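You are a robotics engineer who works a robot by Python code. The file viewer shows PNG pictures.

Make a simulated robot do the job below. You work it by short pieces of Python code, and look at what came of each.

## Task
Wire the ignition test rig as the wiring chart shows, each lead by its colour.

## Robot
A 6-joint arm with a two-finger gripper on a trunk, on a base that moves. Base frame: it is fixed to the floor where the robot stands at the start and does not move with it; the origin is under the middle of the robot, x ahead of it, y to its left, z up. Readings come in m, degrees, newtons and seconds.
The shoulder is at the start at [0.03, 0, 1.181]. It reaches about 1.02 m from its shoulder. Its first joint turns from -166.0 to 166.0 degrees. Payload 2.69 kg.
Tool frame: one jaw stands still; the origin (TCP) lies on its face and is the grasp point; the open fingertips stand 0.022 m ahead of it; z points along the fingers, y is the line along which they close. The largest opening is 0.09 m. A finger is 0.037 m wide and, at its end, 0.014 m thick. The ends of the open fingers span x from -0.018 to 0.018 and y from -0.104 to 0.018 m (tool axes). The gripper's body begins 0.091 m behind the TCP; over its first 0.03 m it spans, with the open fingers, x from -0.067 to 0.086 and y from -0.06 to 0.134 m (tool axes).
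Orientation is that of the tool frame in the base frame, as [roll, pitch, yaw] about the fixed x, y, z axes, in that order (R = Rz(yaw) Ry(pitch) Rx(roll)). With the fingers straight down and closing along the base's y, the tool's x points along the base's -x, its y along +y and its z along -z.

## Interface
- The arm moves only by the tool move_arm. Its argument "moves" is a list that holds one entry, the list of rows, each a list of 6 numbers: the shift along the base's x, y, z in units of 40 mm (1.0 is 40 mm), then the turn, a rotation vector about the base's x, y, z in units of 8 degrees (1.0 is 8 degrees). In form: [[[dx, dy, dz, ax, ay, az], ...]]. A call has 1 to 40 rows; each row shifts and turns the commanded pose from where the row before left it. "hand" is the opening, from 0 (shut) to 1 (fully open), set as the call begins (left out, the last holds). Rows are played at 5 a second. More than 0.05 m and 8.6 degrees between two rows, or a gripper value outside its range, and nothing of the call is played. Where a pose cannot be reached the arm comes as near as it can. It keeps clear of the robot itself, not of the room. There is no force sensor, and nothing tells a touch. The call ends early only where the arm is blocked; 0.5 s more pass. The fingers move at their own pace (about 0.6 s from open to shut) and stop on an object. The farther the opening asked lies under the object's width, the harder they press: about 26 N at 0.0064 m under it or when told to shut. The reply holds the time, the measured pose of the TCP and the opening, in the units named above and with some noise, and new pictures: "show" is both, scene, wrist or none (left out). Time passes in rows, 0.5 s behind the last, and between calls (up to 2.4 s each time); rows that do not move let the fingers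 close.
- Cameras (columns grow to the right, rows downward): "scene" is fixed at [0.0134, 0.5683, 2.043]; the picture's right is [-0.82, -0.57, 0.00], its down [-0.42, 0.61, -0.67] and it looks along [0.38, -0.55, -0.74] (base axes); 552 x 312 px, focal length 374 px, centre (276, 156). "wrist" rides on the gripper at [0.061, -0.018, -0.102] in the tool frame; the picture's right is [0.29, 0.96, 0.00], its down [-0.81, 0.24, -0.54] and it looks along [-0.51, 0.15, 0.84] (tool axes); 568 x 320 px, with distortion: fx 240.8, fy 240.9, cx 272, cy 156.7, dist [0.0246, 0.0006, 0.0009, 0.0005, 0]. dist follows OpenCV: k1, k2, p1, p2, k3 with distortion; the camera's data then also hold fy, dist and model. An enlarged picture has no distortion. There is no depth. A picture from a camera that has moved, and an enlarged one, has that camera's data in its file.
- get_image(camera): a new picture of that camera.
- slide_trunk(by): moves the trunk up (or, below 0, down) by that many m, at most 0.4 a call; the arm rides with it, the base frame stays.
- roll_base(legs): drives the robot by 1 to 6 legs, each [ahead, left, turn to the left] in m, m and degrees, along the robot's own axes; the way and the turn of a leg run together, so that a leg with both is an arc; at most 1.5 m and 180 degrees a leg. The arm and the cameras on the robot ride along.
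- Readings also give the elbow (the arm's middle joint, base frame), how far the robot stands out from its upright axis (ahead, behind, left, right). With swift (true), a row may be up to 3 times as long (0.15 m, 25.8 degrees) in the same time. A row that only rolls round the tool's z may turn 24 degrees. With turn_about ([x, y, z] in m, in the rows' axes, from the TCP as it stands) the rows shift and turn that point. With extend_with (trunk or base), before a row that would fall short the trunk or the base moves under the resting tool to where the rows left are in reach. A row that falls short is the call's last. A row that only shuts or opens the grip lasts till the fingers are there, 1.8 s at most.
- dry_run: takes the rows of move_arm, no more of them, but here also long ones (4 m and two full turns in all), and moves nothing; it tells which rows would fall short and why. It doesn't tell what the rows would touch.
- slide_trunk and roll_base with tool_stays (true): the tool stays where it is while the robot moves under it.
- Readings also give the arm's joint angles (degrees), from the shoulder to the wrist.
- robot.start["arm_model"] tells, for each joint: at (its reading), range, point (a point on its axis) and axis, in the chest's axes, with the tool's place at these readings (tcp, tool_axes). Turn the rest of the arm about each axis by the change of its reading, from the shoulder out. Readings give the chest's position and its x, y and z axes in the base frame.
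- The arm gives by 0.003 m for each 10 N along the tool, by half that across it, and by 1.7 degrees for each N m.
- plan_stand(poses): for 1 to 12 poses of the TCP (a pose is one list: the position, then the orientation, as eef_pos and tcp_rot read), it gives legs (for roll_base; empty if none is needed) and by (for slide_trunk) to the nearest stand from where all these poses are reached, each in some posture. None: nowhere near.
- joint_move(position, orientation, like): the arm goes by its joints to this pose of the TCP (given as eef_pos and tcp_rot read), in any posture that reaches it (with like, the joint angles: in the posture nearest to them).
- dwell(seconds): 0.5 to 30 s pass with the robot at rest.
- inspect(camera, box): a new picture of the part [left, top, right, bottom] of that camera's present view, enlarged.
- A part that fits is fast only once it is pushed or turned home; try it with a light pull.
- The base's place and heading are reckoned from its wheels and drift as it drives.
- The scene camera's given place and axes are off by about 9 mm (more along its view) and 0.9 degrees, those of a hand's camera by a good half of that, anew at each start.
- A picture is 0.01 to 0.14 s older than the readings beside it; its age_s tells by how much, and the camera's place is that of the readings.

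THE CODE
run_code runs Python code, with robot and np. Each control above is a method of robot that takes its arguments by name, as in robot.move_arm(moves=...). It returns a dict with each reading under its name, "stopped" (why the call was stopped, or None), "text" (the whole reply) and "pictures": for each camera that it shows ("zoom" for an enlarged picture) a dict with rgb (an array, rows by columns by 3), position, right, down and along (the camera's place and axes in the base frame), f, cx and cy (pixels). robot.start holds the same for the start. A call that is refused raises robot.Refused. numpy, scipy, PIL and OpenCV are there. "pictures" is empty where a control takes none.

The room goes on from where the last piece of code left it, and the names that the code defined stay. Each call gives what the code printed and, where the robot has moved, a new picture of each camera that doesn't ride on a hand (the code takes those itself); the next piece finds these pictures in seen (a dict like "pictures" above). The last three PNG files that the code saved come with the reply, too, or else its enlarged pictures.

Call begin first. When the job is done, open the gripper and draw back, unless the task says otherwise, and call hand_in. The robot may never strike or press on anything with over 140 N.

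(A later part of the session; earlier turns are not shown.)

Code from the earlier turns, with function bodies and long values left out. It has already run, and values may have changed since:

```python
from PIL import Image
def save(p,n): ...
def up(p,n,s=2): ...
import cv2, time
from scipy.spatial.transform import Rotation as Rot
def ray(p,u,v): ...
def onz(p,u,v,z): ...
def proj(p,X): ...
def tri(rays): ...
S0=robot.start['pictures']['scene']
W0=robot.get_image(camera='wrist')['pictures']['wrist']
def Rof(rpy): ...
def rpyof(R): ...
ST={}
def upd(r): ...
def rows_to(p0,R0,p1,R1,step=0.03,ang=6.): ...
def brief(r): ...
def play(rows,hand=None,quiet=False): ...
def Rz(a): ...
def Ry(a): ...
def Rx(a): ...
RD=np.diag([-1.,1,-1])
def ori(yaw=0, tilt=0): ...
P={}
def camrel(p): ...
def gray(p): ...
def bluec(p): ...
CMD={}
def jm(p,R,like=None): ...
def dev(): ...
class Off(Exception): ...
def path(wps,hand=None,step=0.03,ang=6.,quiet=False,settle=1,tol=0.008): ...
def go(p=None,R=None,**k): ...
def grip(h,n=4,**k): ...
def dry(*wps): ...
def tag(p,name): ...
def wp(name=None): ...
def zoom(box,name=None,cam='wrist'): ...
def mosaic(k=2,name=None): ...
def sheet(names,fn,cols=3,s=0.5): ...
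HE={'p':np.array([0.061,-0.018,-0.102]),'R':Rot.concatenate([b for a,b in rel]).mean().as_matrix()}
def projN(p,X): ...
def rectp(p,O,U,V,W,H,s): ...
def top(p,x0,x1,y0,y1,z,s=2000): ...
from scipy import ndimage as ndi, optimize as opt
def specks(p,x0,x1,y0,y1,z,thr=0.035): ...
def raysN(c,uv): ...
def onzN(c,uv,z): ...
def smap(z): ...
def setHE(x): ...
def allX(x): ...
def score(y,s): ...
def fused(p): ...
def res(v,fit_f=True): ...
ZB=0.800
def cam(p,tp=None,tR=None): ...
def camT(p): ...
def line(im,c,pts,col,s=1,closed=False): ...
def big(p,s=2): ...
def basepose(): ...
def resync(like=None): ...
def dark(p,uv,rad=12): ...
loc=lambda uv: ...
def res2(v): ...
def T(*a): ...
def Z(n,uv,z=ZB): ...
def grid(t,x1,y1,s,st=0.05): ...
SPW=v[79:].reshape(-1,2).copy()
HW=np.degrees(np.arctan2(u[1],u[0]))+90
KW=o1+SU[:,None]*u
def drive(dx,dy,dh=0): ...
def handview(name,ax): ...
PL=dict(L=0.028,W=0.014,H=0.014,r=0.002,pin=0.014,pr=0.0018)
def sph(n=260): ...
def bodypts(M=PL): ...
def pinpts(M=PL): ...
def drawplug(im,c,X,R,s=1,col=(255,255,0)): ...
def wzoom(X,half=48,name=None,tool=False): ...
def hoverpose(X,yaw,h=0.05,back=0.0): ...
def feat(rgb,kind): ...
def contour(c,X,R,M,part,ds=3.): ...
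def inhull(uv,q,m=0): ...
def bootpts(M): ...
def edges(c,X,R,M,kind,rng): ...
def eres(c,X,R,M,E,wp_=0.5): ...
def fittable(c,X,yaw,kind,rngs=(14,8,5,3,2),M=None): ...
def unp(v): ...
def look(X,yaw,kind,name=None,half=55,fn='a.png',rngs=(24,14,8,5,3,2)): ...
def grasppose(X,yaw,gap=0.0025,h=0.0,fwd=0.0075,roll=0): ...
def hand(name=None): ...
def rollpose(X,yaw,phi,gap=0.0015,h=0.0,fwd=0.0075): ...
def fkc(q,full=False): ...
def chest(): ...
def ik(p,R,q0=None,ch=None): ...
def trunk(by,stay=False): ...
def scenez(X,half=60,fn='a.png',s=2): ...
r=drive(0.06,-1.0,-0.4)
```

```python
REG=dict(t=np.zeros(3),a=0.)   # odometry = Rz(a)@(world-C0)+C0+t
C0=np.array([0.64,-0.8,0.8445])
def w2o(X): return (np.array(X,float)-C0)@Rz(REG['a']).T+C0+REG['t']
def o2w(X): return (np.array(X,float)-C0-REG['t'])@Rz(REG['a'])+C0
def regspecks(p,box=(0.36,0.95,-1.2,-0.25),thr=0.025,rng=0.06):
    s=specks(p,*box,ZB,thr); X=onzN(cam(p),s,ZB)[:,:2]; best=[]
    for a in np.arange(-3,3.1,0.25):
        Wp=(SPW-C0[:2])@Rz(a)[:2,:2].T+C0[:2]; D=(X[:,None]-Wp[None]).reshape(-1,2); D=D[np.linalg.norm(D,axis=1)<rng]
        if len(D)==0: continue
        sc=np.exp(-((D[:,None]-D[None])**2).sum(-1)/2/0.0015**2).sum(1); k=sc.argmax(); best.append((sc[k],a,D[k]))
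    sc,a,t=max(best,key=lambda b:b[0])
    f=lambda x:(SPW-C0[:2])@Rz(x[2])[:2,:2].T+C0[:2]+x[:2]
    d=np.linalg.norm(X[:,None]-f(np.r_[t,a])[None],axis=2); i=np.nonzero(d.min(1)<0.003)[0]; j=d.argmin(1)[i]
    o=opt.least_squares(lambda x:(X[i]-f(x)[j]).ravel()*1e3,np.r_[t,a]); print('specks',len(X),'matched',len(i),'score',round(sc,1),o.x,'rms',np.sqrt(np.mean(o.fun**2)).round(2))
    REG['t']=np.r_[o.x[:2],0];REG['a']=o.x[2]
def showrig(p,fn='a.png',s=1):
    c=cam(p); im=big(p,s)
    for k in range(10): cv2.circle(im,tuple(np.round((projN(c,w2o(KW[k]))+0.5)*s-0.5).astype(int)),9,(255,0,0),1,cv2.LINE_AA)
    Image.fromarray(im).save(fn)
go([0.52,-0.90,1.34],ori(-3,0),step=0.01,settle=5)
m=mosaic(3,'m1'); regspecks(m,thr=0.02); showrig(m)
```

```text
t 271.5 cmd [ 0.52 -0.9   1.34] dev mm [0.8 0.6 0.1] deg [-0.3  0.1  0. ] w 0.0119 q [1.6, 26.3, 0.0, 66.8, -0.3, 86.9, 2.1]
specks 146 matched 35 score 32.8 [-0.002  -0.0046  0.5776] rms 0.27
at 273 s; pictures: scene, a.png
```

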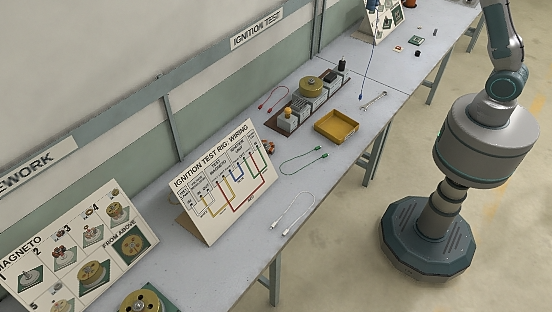

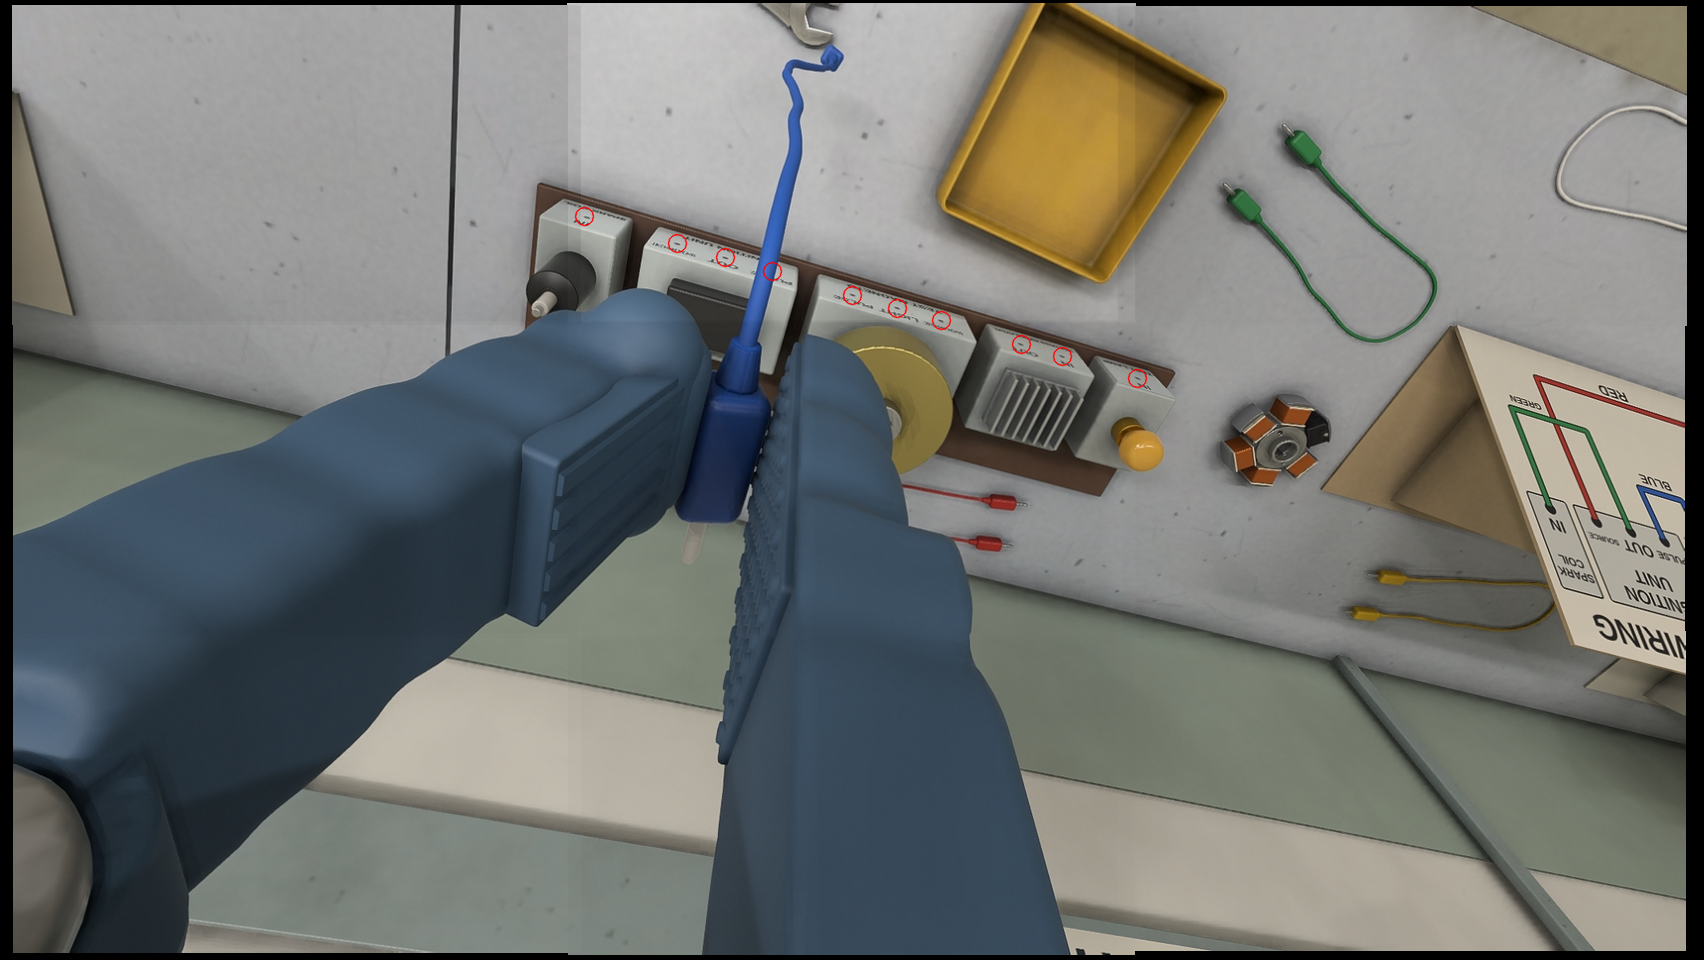

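```python
B=onz(cam(m),832,58,0.885); off=B-CMD['p']; print(B,off)
tgt=np.array([0.565,-0.915,0])-np.r_[off[:2],0]
go([tgt[0],tgt[1],1.30],step=0.008,settle=8)
f1=scenez([0.53,-0.9,0.85],46,None)
go([tgt[0]-0.01,tgt[1],1.27],step=0.004,settle=2); f2=scenez([0.53,-0.9,0.85],46,None)
go([tgt[0]-0.05,tgt[1],1.23],step=0.006,settle=2); f3=scenez([0.53,-0.9,0.85],46,None)
go([tgt[0]-0.10,tgt[1],1.18],step=0.008,settle=2); f4=scenez([0.53,-0.9,0.85],46,None)
sheet([f['rgb'] for f in (f1,f2,f3,f4)],'a.png',2,1.5); up(wp(),'b.png')
```

```text
[ 0.4762 -0.8907  0.885 ] [-0.0438  0.0093 -0.455 ]
t 277.7 cmd [ 0.6088 -0.9243  1.3   ] dev mm [-0.5 -1.3 -0.2] deg [ 0.1 -0.1 -0.1] w 0.0119 q [3.8, 43.1, 0.0, 44.0, 0.1, 92.5, 0.0]
t 280.3 cmd [ 0.5988 -0.9243  1.27  ] dev mm [-2.7 -0.4 -1.2] deg [ 0.1 -0.1 -0.1] w 0.0119 q [3.8, 39.9, 0.0, 54.6, 0.1, 85.2, -0.1]
t 283.2 cmd [ 0.5588 -0.9243  1.23  ] dev mm [-1.4 -1.2 -1.5] deg [ 0.1 -0.1 -0.1] w 0.0119 q [4.1, 33.5, 0.0, 71.9, 0.1, 74.3, -0.3]
t 285.9 cmd [ 0.5088 -0.9243  1.18  ] dev mm [-0.9 -2.8 -1.4] deg [ 0.1 -0.2 -0.1] w 0.0119 q [4.4, 28.2, 0.0, 88.5, 0.1, 62.9, -0.7]
at 286 s; pictures: scene, a.png, b.png
```

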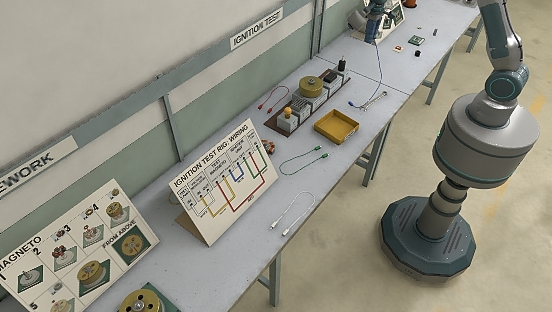

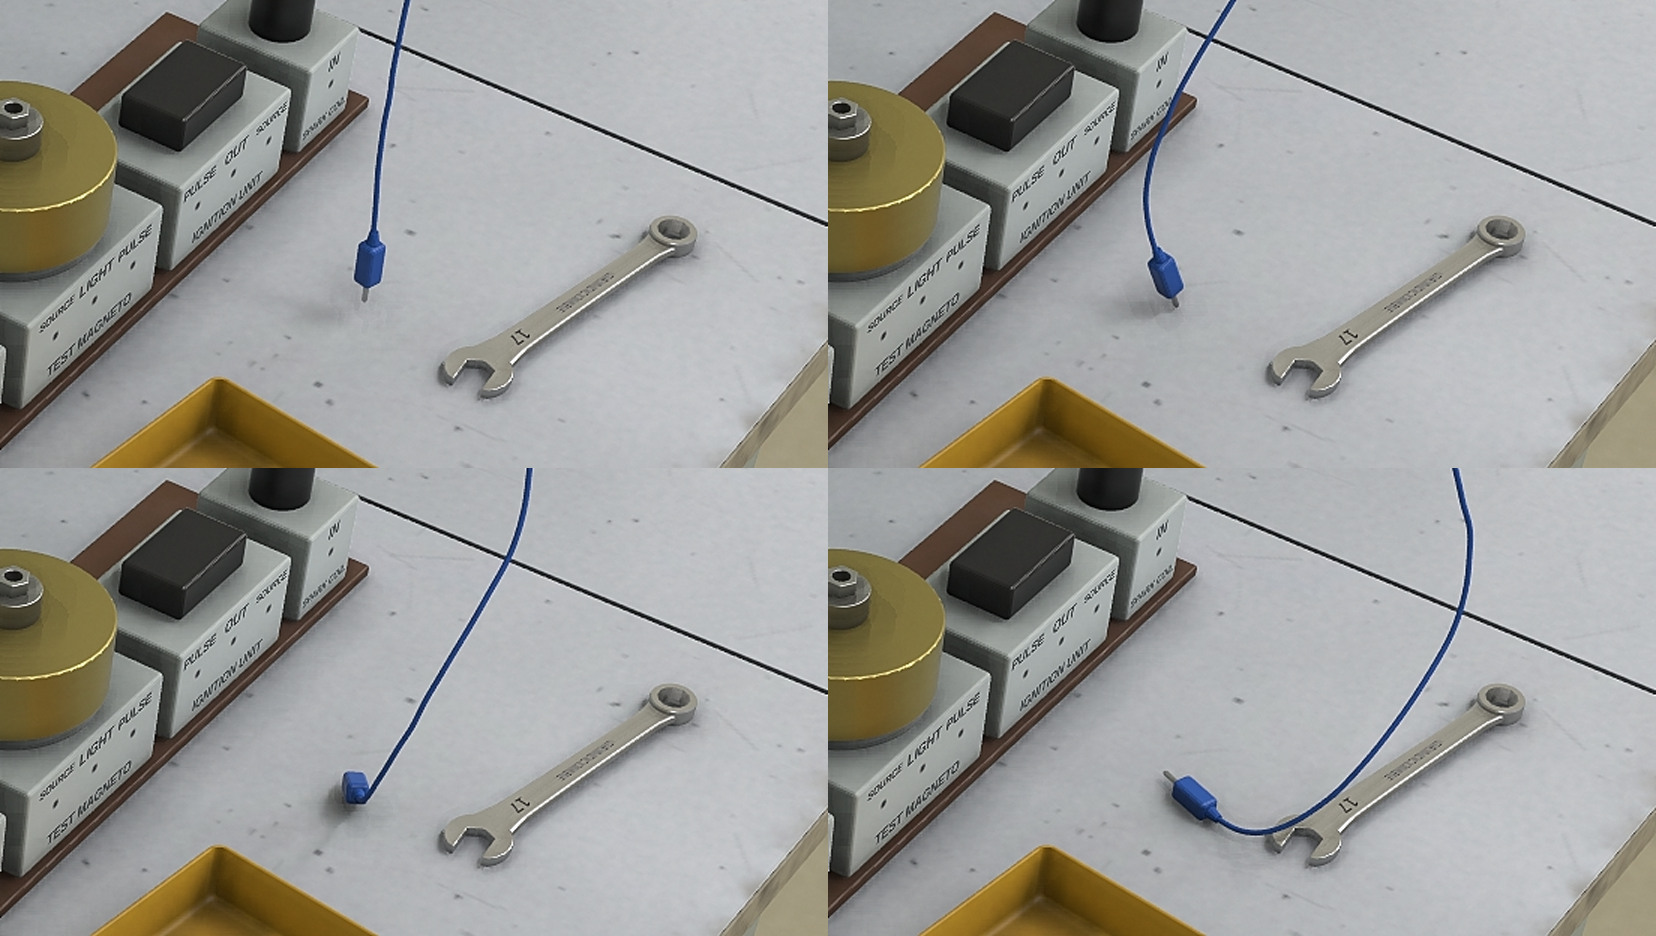

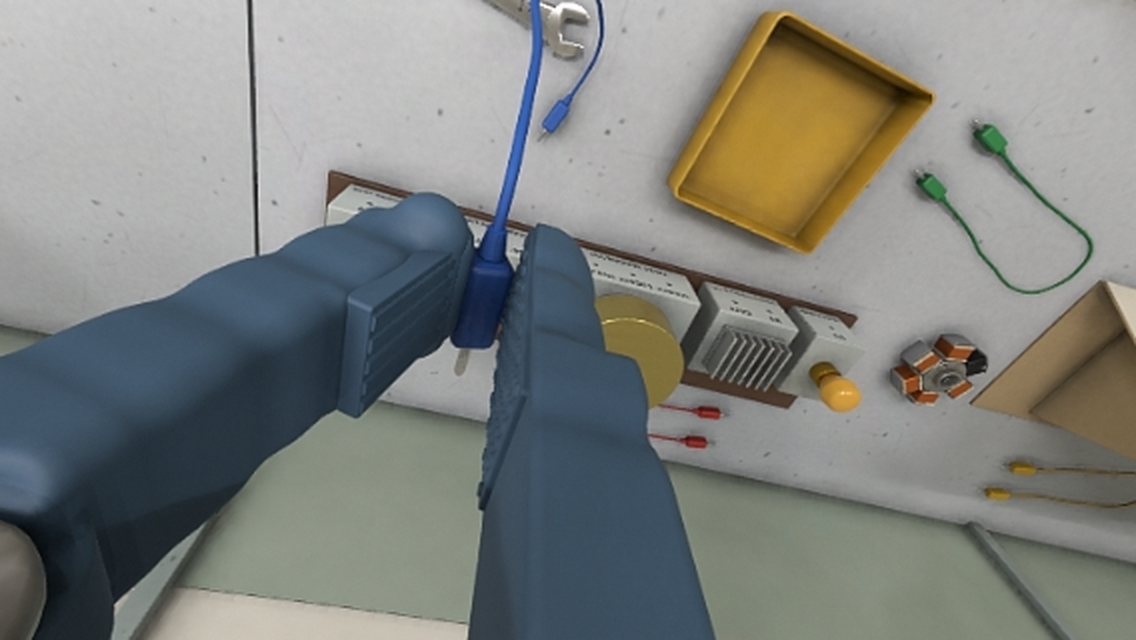

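```python
trunk(-0.17,True)
HD=HW+REG['a']
go([0.51,-0.875,1.08],ori(HD,0),step=0.01,settle=2); f1=scenez([0.48,-0.88,0.85],46,None)
go([0.53,-0.835,0.98],step=0.01,settle=2); f2=scenez([0.48,-0.88,0.85],46,None)
go([0.565,-0.82,0.90],step=0.01,settle=4); f3=scenez([0.48,-0.88,0.85],46,None)
sheet([f['rgb'] for f in (f1,f2,f3)],'a.png',2,1.5); showrig(mosaic(3,'m2'),'b.png')
```

```text
trunk [-0.112, 0.428] dev [-1.3 -2.8 -1.7]
t 292.3 cmd [ 0.51  -0.875  1.08 ] dev mm [-0.4 -1.1 -0.6] deg [-0.  -0.1 -0. ] w 0.0119 q [-0.5, 25.5, 0.0, 81.8, 0.0, 72.5, 3.8]
t 295.4 cmd [ 0.53  -0.835  0.98 ] dev mm [-0.3 -2.9 -0.6] deg [-0.  -0.1 -0. ] w 0.0119 q [-4.1, 32.9, 0.0, 85.5, 0.0, 61.4, 7.4]
t 298.1 cmd [ 0.565 -0.82   0.9  ] dev mm [-0.3 -2.8 -1.7] deg [-0.  -0.1 -0. ] w 0.0119 q [-5.1, 42.9, 0.0, 80.8, 0.0, 56.1, 8.4]
at 298 s; pictures: scene, a.png, b.png
```

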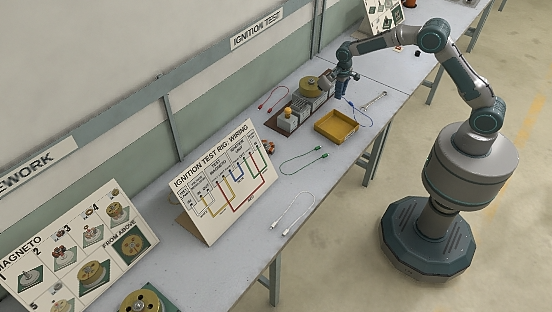

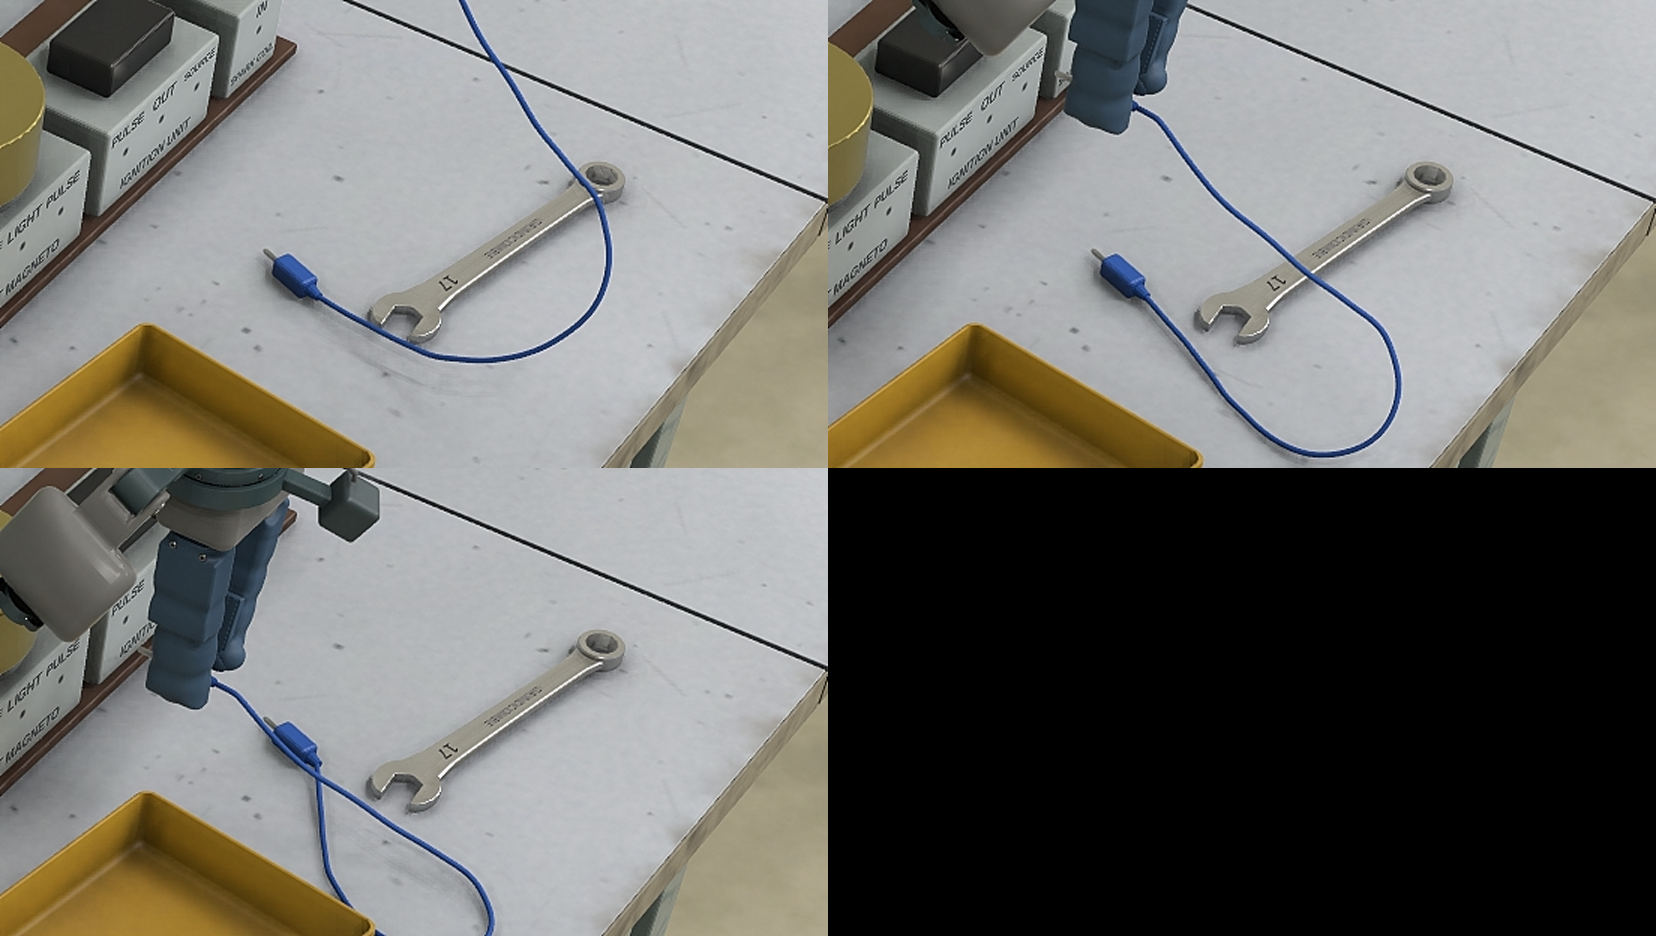

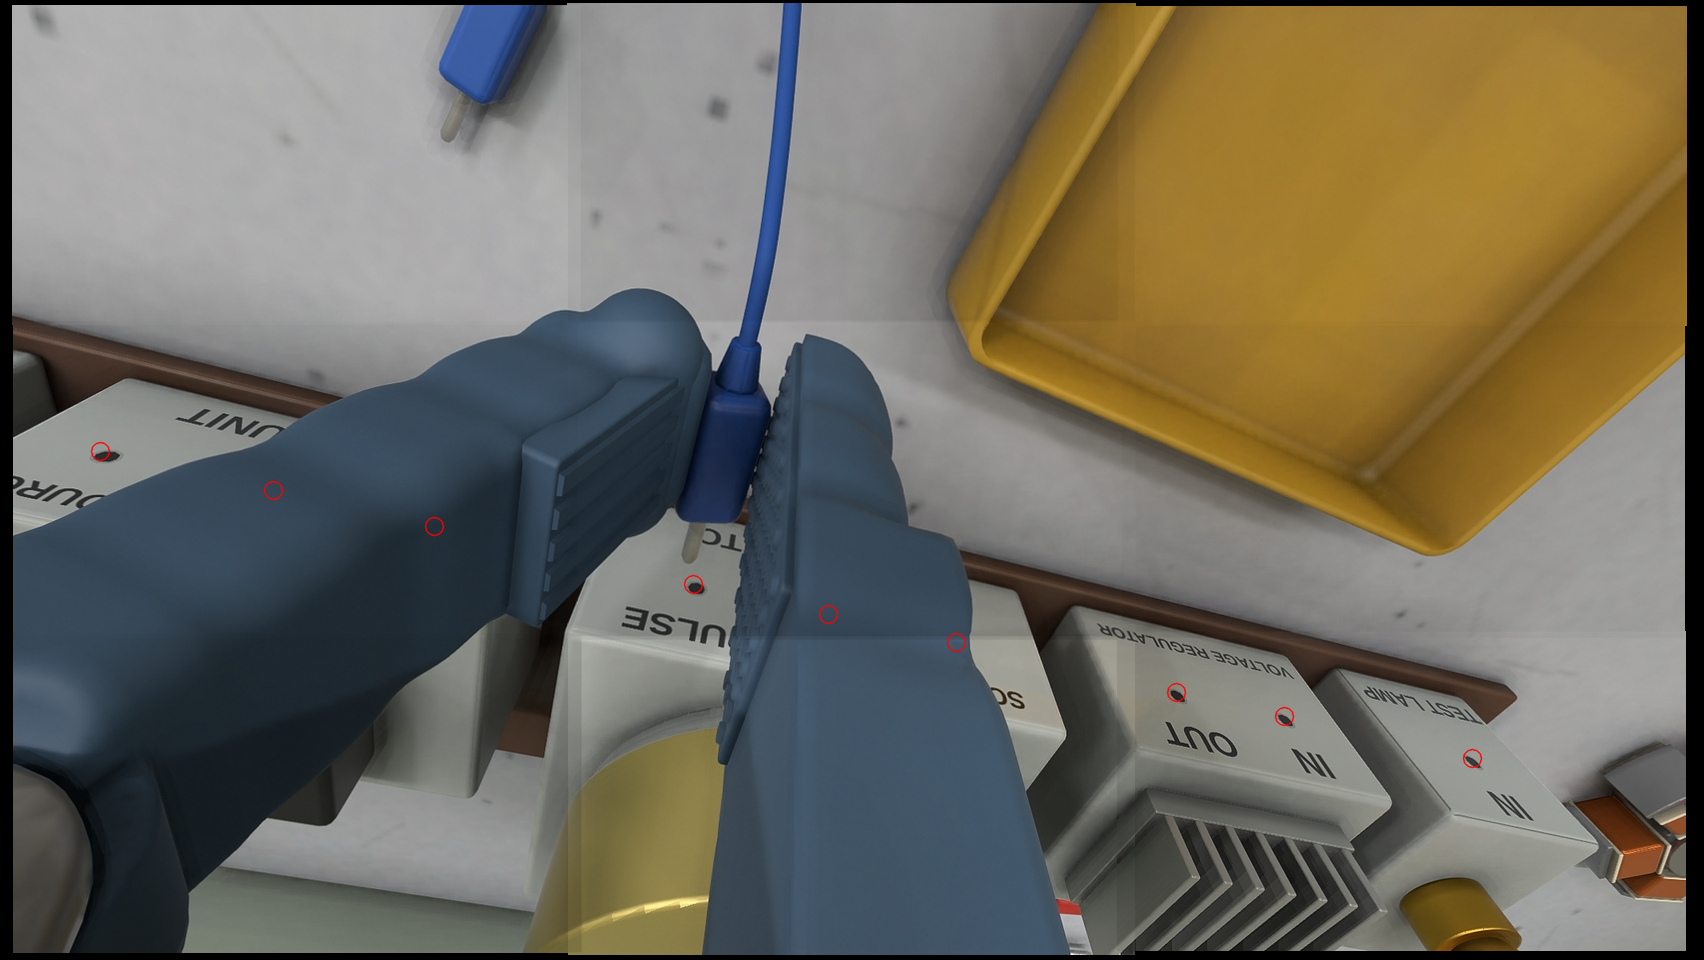

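```python
PL.update(L=0.0275,W=0.0123,H=0.0123,r=0.0026,pin=0.0138,pr=0.00172); ZP=ZB+0.0061
RPT=(Rx(18)@RD).T
def inhand(name=None):
    z=zoom([190,108,332,188+0],name); return z
z=zoom([185,140,280,194],'ih'); z2=zoom([170,108,312,188],'ih2')
X0=np.array([-0.008,-0.008,0.014])
im=big(z); drawplug(im,camT(z),X0,RPT,2); im2=big(z2); drawplug(im2,camT(z2),X0,RPT,2)
Image.fromarray(im).save('a.png');Image.fromarray(im2).save('b.png')
z3=wzoom(w2o(KW[5]),47,'h6'); Image.fromarray(cv2.resize(z3['rgb'][80:240,184:384],None,fx=5,fy=5,interpolation=cv2.INTER_CUBIC)).save('c.png')
```

```text
at 298 s; pictures: a.png, b.png, c.png
```

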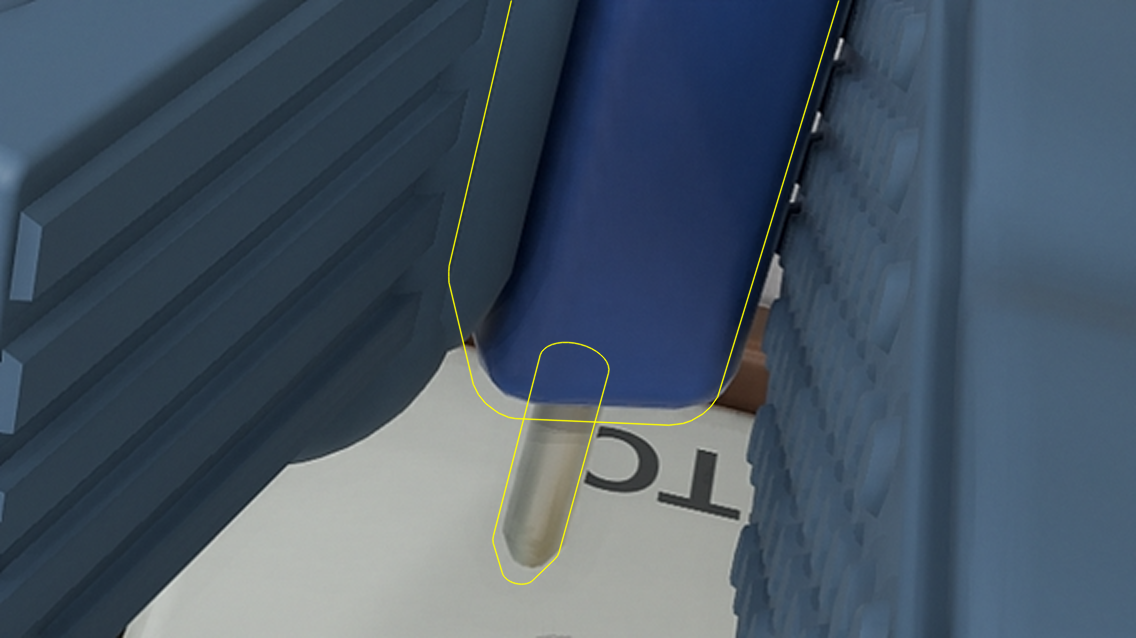

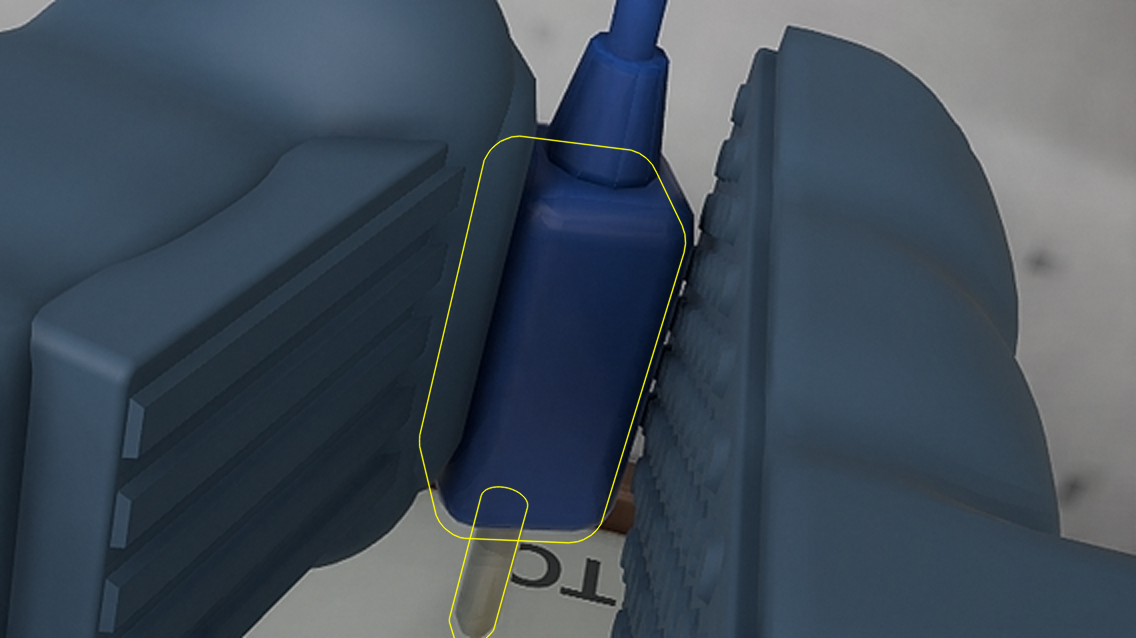

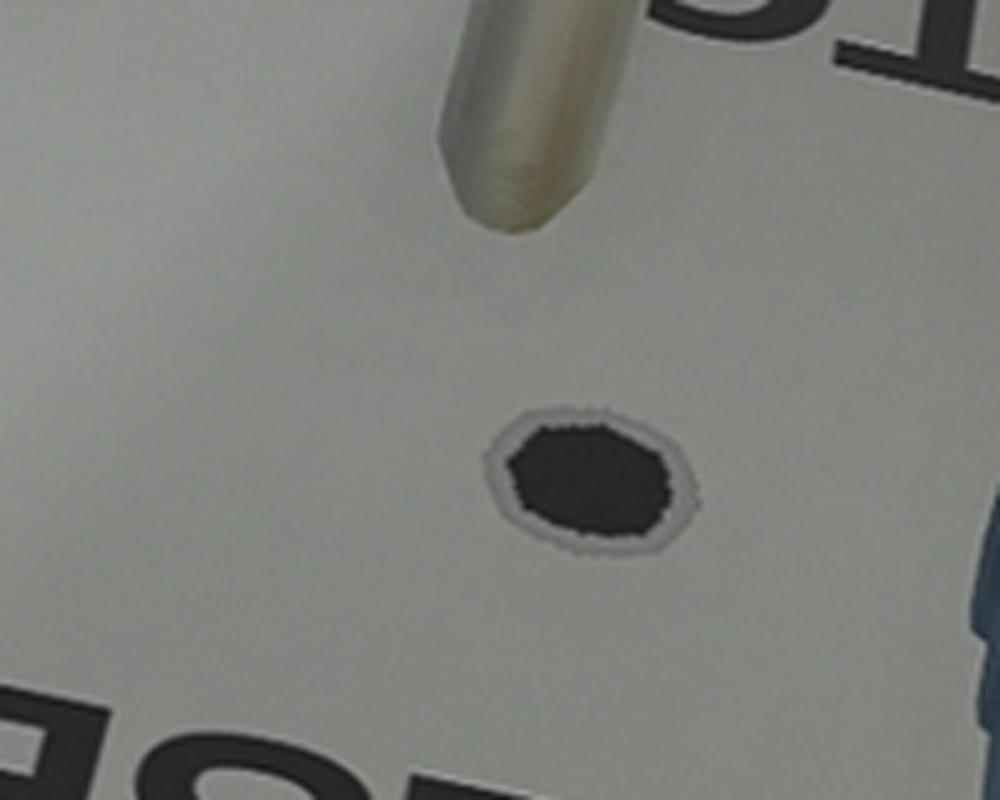

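```python
IH=dict(X=np.array([-0.0072,-0.0076,0.014]),R=RPT.copy())
def tipT(): return IH['X']+IH['R'][:,0]*(PL['L']/2+PL['pin'])
def fithand(kind,z=None,fn='a.png',rngs=(14,9,5,3,2),roll=18,pic=None):
    p=pic or zoom([185,138,280,192],'ih'); c=camT(p); z=IH['X'][2] if z is None else z
    H,W=p['rgb'].shape[:2]; bad=np.zeros((H,W),np.uint8)
    poly=projN(c,np.array([[0.02,-0.0105,0.01],[-0.0195,-0.0105,0.01],[-0.0195,-0.05,0.01],[0.02,-0.05,0.01]])); cv2.fillPoly(bad,[poly.astype(np.int32)],1)
    poly=projN(c,np.array([[0.02,-0.004,0.01],[-0.0165,-0.004,0.01],[-0.0165,0.05,0.01],[0.02,0.05,0.01]])); cv2.fillPoly(bad,[poly.astype(np.int32)],1)
    c['bad']=bad>0
    f=lambda x:(np.array([x[0]/1e3,x[1]/1e3,z]),Rz(x[2])@(Rx(roll+x[3])@RD).T)
    x=np.array([IH['X'][0]*1e3,IH['X'][1]*1e3,0,0.])
    for rng in rngs:
        E=edges(c,*f(x),PL,kind,rng)
        o=opt.least_squares(lambda x:np.r_[eres(c,*f(x),PL,E,1.0),x[2]*3,x[3]*0.5],x,loss='soft_l1',f_scale=max(0.7,rng/4)); x=o.x
    IH['X'],IH['R']=f(x); print('in hand',x.round(2),'tip mm',(tipT()*1e3).round(2),'med',np.median(np.abs(o.fun)).round(2),[len(e[1]) for e in E])
    im=big(p); drawplug(im,c,IH['X'],IH['R'],2)
    if fn: Image.fromarray(im).save(fn)
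    return im
def findhole(z,c,X,rad=0.005):
    uv=projN(c,X); dist=(X-c['position'])@c['along']; R=int(max(20,rad*c['f']/dist*1.6))
    g=cv2.GaussianBlur(z['rgb'].astype(np.float32).mean(2),(0,0),0.6); H,W=g.shape
    u0,v0=int(round(uv[0])),int(round(uv[1])); x0,x1,y0,y1=max(0,u0-R),min(W,u0+R),max(0,v0-R),min(H,v0+R)
    if x1-x0<20 or y1-y0<20: return None
    a=g[y0:y1,x0:x1]; bg=np.percentile(a,75); m=ndi.binary_fill_holes(a<0.62*bg); l,n=ndi.label(m)
    Ur=Rz(REG['a'])@u_row; t=np.linspace(0,2*np.pi,40); ring=projN(c,X+0.0022*(np.outer(np.cos(t),Ur)+np.outer(np.sin(t),[0,0,1])))
    A0=cv2.contourArea(ring.astype(np.float32)); cov0=np.cov((ring-ring.mean(0)).T)/2; best=None
    for k in range(1,n+1):
        yy,xx=np.nonzero(l==k); A=len(xx)
        if not 0.72*A0<A<1.35*A0 or xx.min()==0 or yy.min()==0 or xx.max()==a.shape[1]-1 or yy.max()==a.shape[0]-1: continue
        if np.linalg.norm(np.cov(np.c_[xx,yy].T)-cov0)>0.35*np.linalg.norm(cov0): continue
        q=np.array([xx.mean()+x0,yy.mean()+y0]); d=np.linalg.norm(q-uv)
        if best is None or d<best[0]: best=(d,q,A/A0)
    return None if best is None else best[1]
u_row=(KW[9]-KW[0])/np.linalg.norm(KW[9]-KW[0])
USED=set()
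def locate(target=None,ks=None,sp=0.0012,verbose=True):
    "fit the rig's place (in the commanded frame) from the holes that can be seen; returns sockets in the tool frame"
    obs=[]; cw=dict(W0); Rc=CMD['R']@HE['R']; cw.update(position=CMD['p']+CMD['R']@HE['p'],right=Rc[:,0],down=Rc[:,1],along=Rc[:,2])
    full=wp(); a=full['rgb'].astype(float)
    for k in (ks or range(1,11)):
        if k in USED: continue
        X=w2o(KW[k-1]); uv=projN(cw,X)
        if not(8<uv[0]<560 and 8<uv[1]<312): continue
        pa=a[int(uv[1])-3:int(uv[1])+4,int(uv[0])-3:int(uv[0])+4].reshape(-1,3)
        if np.mean(pa[:,2]-pa[:,0]>12)>0.6: continue
        z=wzoom(X,47,'hole%d'%k); tR=fused(z)[1]; c=cam(z,CMD['p'],tR); q=findhole(z,c,X)
        if q is not None: obs.append((k,z,q,tR))
    if not obs: print('no holes'); return None
    tR=obs[0][3]; t0,a0=REG['t'].copy(),REG['a']
    def f(x):
        REG['t']=t0+x[:3]/1e3; REG['a']=a0+x[3]; o=[]
        for k,z,q,_ in obs: o.append((projN(cam(z,CMD['p'],tR),w2o(KW[k-1]))-q)/(0.3 if k==target else 1.0))
        return np.r_[np.concatenate(o),x[:3]/(sp*1e3),x[3]/0.15]
    o=opt.least_squares(f,np.zeros(4),loss='soft_l1',f_scale=2); f(o.x)
    if verbose: print('holes',[k for k,*_ in obs],'shift',o.x.round(2),'res',o.fun[:2*len(obs)].round(1))
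    REG['tR']=tR
    return (w2o(KW)-CMD['p'])@tR
def sockframe():
    return Rz(HW+REG['a'])
def tiperr(k,KT):
    "tip relative to socket k: along (in +), left, up  in mm"
    return sockframe().T@REG['tR']@(tipT()-KT[k-1])*1e3
def sockpose(k,d,roll=0,dy=0,dz=0):
    F=sockframe(); a=IH['R'][:,0]; R=F@Rx(roll)@RD
    cur=R@a; ax=np.cross(cur,F[:,0]); R=Rot.from_rotvec(ax).as_matrix()@R
    return w2o(KW[k-1])+F@np.array([d,dy,dz])-R@tipT(),R
fithand('col',0.014)
KT=locate(6,sp=0.004); print(REG['t'],REG['a'],tiperr(6,KT))
go(*sockpose(6,-0.012),step=0.006,settle=4)
KT=locate(6); print(REG['t'],REG['a'],tiperr(6,KT)); showrig(mosaic(2),'b.png')
```

```text
in hand [-6.83 -7.54  0.46  0.67] tip mm [-34.38  -7.76  14.  ] med 0.51 [38, 90]
holes [1, 2, 3, 6, 9] shift [ 1.31  3.12  0.83 -0.08] res [-0.6 -0.7 -0.1 -0.5 -0.1 -0.3  0.6  0.3 -1.2  0.1]
[-0.0007 -0.0014  0.0008] 0.5002660506708458 [-43.6073  -5.4374  40.7233]
t 300.8 cmd [ 0.5968 -0.8162  0.8593] dev mm [-1.3 -2.7 -2.6] deg [-0.1  0.1  0.1] w 0.0119 q [-5.2, 50.3, 0.0, 73.3, 0.0, 56.3, 8.1]
holes [2, 3, 4, 6, 8] shift [ 0.07 -0.78  1.39 -0.02] res [-0.1 -0.6 -0.2 -0.1  0.1 -0.1  0.2  0.3 -0.3 -0.2]
[-0.0006 -0.0022  0.0022] 0.4817285624459153 [-12.1098   0.8222  -1.4431]
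at 301 s; pictures: scene, a.png, b.png
```

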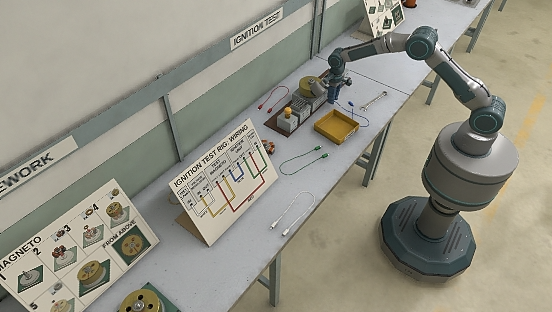

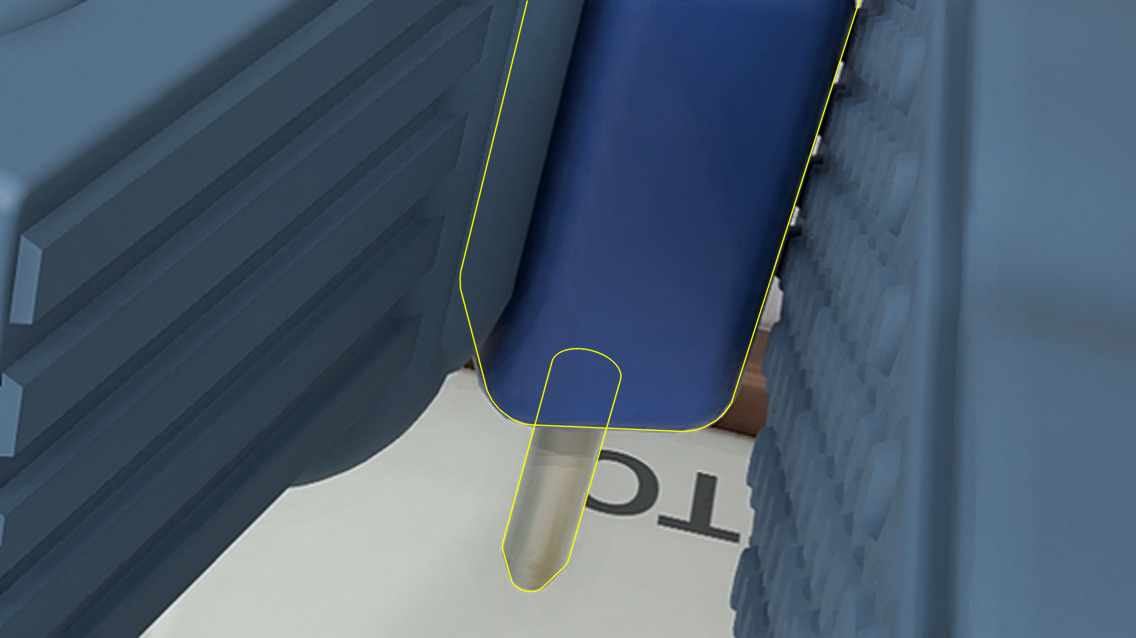

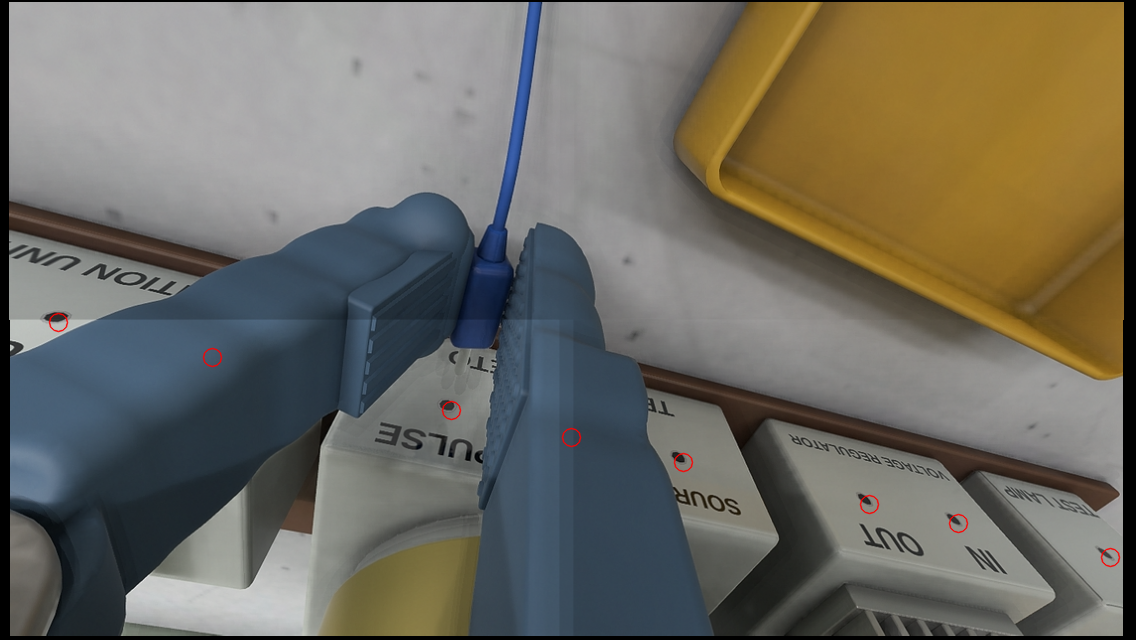

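```python
def servo(k,d,roll=0,n=4,tol=0.3,dz=0,dy=0):
    for i in range(n):
        go(*sockpose(k,d,roll,dy,dz),step=0.004,settle=3,quiet=True)
        KT=locate(k,verbose=False); e=tiperr(k,KT); print(' servo',d,'err',e.round(2))
        if np.hypot(e[1]-dy*1e3,e[2]-dz*1e3)<tol: break
    return e
def tipview(name=None): return zoom([185,152,280,206],name)
servo(6,-0.005); servo(6,-0.002); tipview('v0')
def push(d,k=None,step=0.001):
    go(CMD['p']+sockframe()@np.array([d,0,0]),step=step,settle=2,quiet=True)
    if k:
        t,a=REG['t'].copy(),REG['a']; KT=locate(k,verbose=False,sp=0.004); e=tiperr(k,KT); lag=sockframe().T@(REG['t']-t)*1e3; REG['t'],REG['a']=t,a
        print(' push',d,'tip',e.round(2),'lag',lag.round(2),'rot',dev()[1].round(1),'w',ST['r']['grip_width']); return e
push(0.002,6); tipview('v1'); push(0.0015,6); tipview('v2'); push(0.0015,6); tipview('v3')
sheet(['v0','v1','v2','v3'],'a.png',2,1.5)
```

```text
servo -0.005 err [-5.5   0.29  0.63]
 servo -0.005 err [-5.53  0.3   0.56]
 servo -0.005 err [-4.66 -0.76  0.14]
 servo -0.005 err [-4.38  0.59  0.55]
 servo -0.002 err [-2.23  0.6  -0.38]
 servo -0.002 err [-2.24  0.6  -0.27]
 servo -0.002 err [-2.06  0.33  0.32]
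 servo -0.002 err [-2.07  0.36  0.28]
 push 0.002 tip [ 0.07 -0.71  0.41] lag [-0.15  1.08 -0.19] rot [-0.1  0.1  0.1] w 0.0119
 push 0.0015 tip [ 1.54 -0.13  1.21] lag [-0.1   0.49 -0.93] rot [-0.1  0.   0.1] w 0.0119
 push 0.0015 tip [ 2.14 -0.25  1.2 ] lag [ 0.8   0.7  -0.97] rot [0.  0.1 0.3] w 0.0119
at 311 s; pictures: scene, a.png
```

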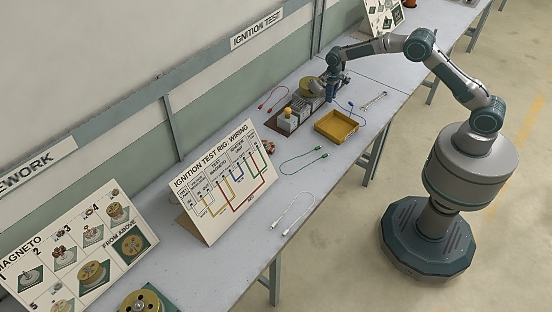

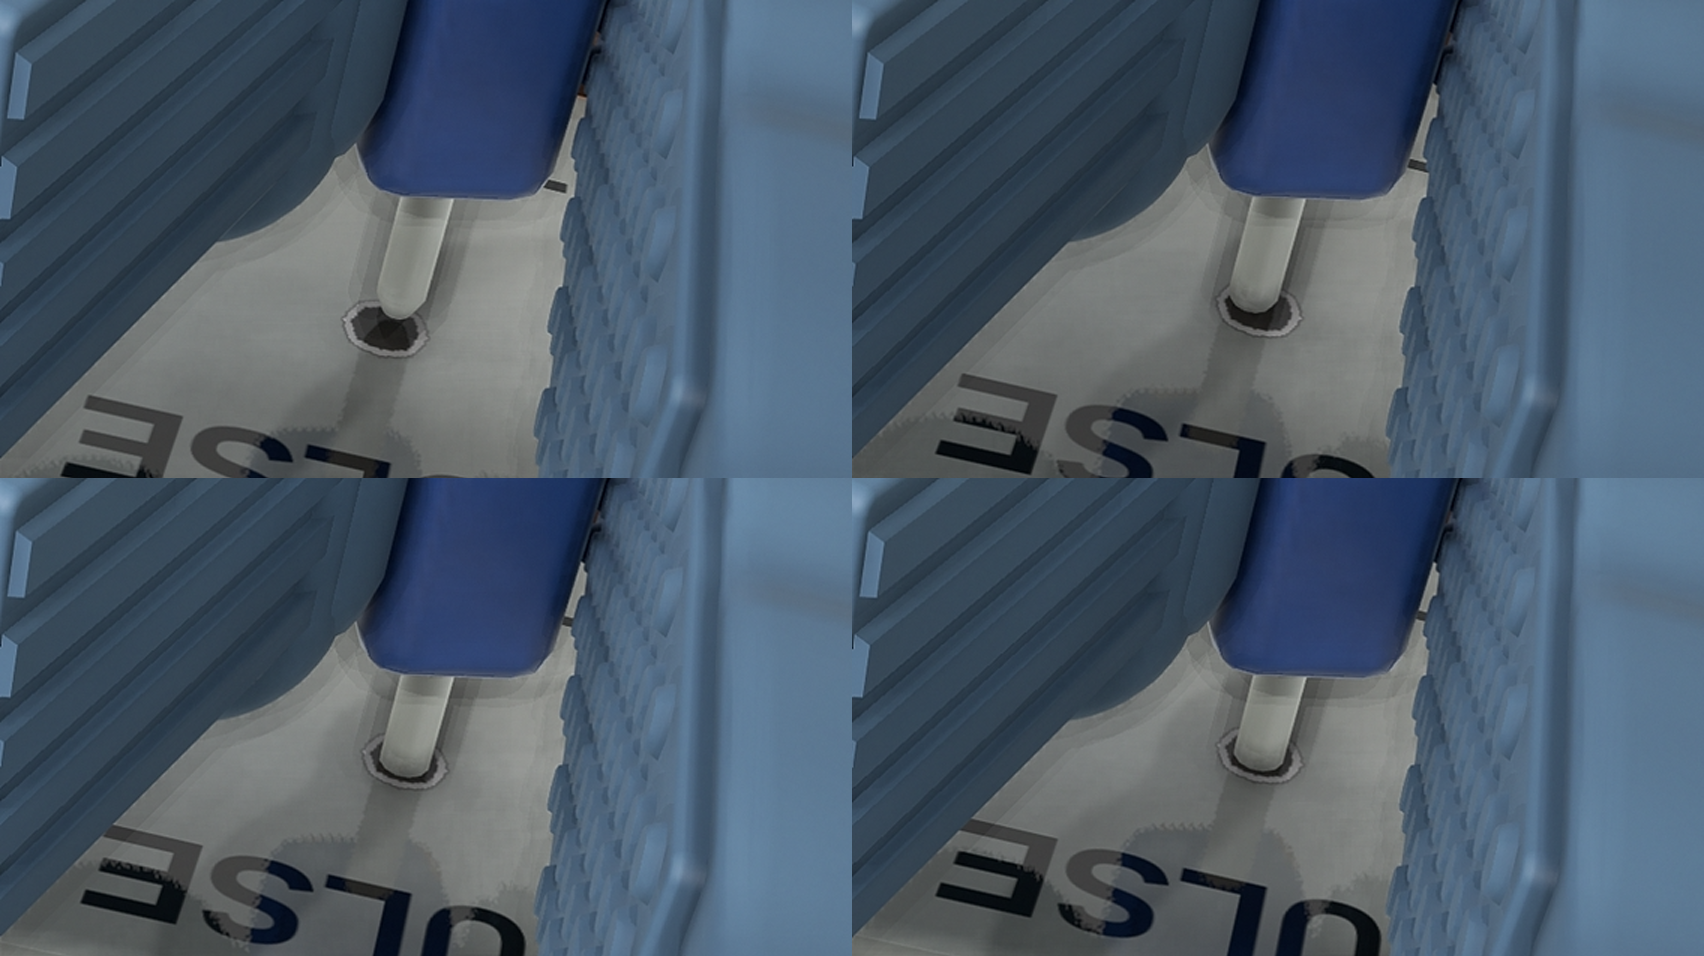

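```python
for i in range(4):
    e=push(0.002,6); tipview('v%d'%i)
    if e[0]<2.1+2*(i+1)-2.5: break
sheet(['v0','v1','v2','v3'],'a.png',2,1.5)
```

```text
push 0.002 tip [ 3.6  -0.16  1.16] lag [ 1.33  0.49 -0.92] rot [-0.1  0.1  0. ] w 0.0119
 push 0.002 tip [ 6.56 -0.13  1.19] lag [ 0.36  0.45 -0.95] rot [-0.1  0.1  0. ] w 0.0119
 push 0.002 tip [ 7.16 -0.16  1.17] lag [ 1.75  0.47 -0.93] rot [-0.1  0.1  0. ] w 0.0119
 push 0.002 tip [8.04 0.   1.11] lag [ 2.85  0.25 -0.91] rot [-0.2  0.3 -0.1] w 0.0119
at 315 s; pictures: scene, a.png
```

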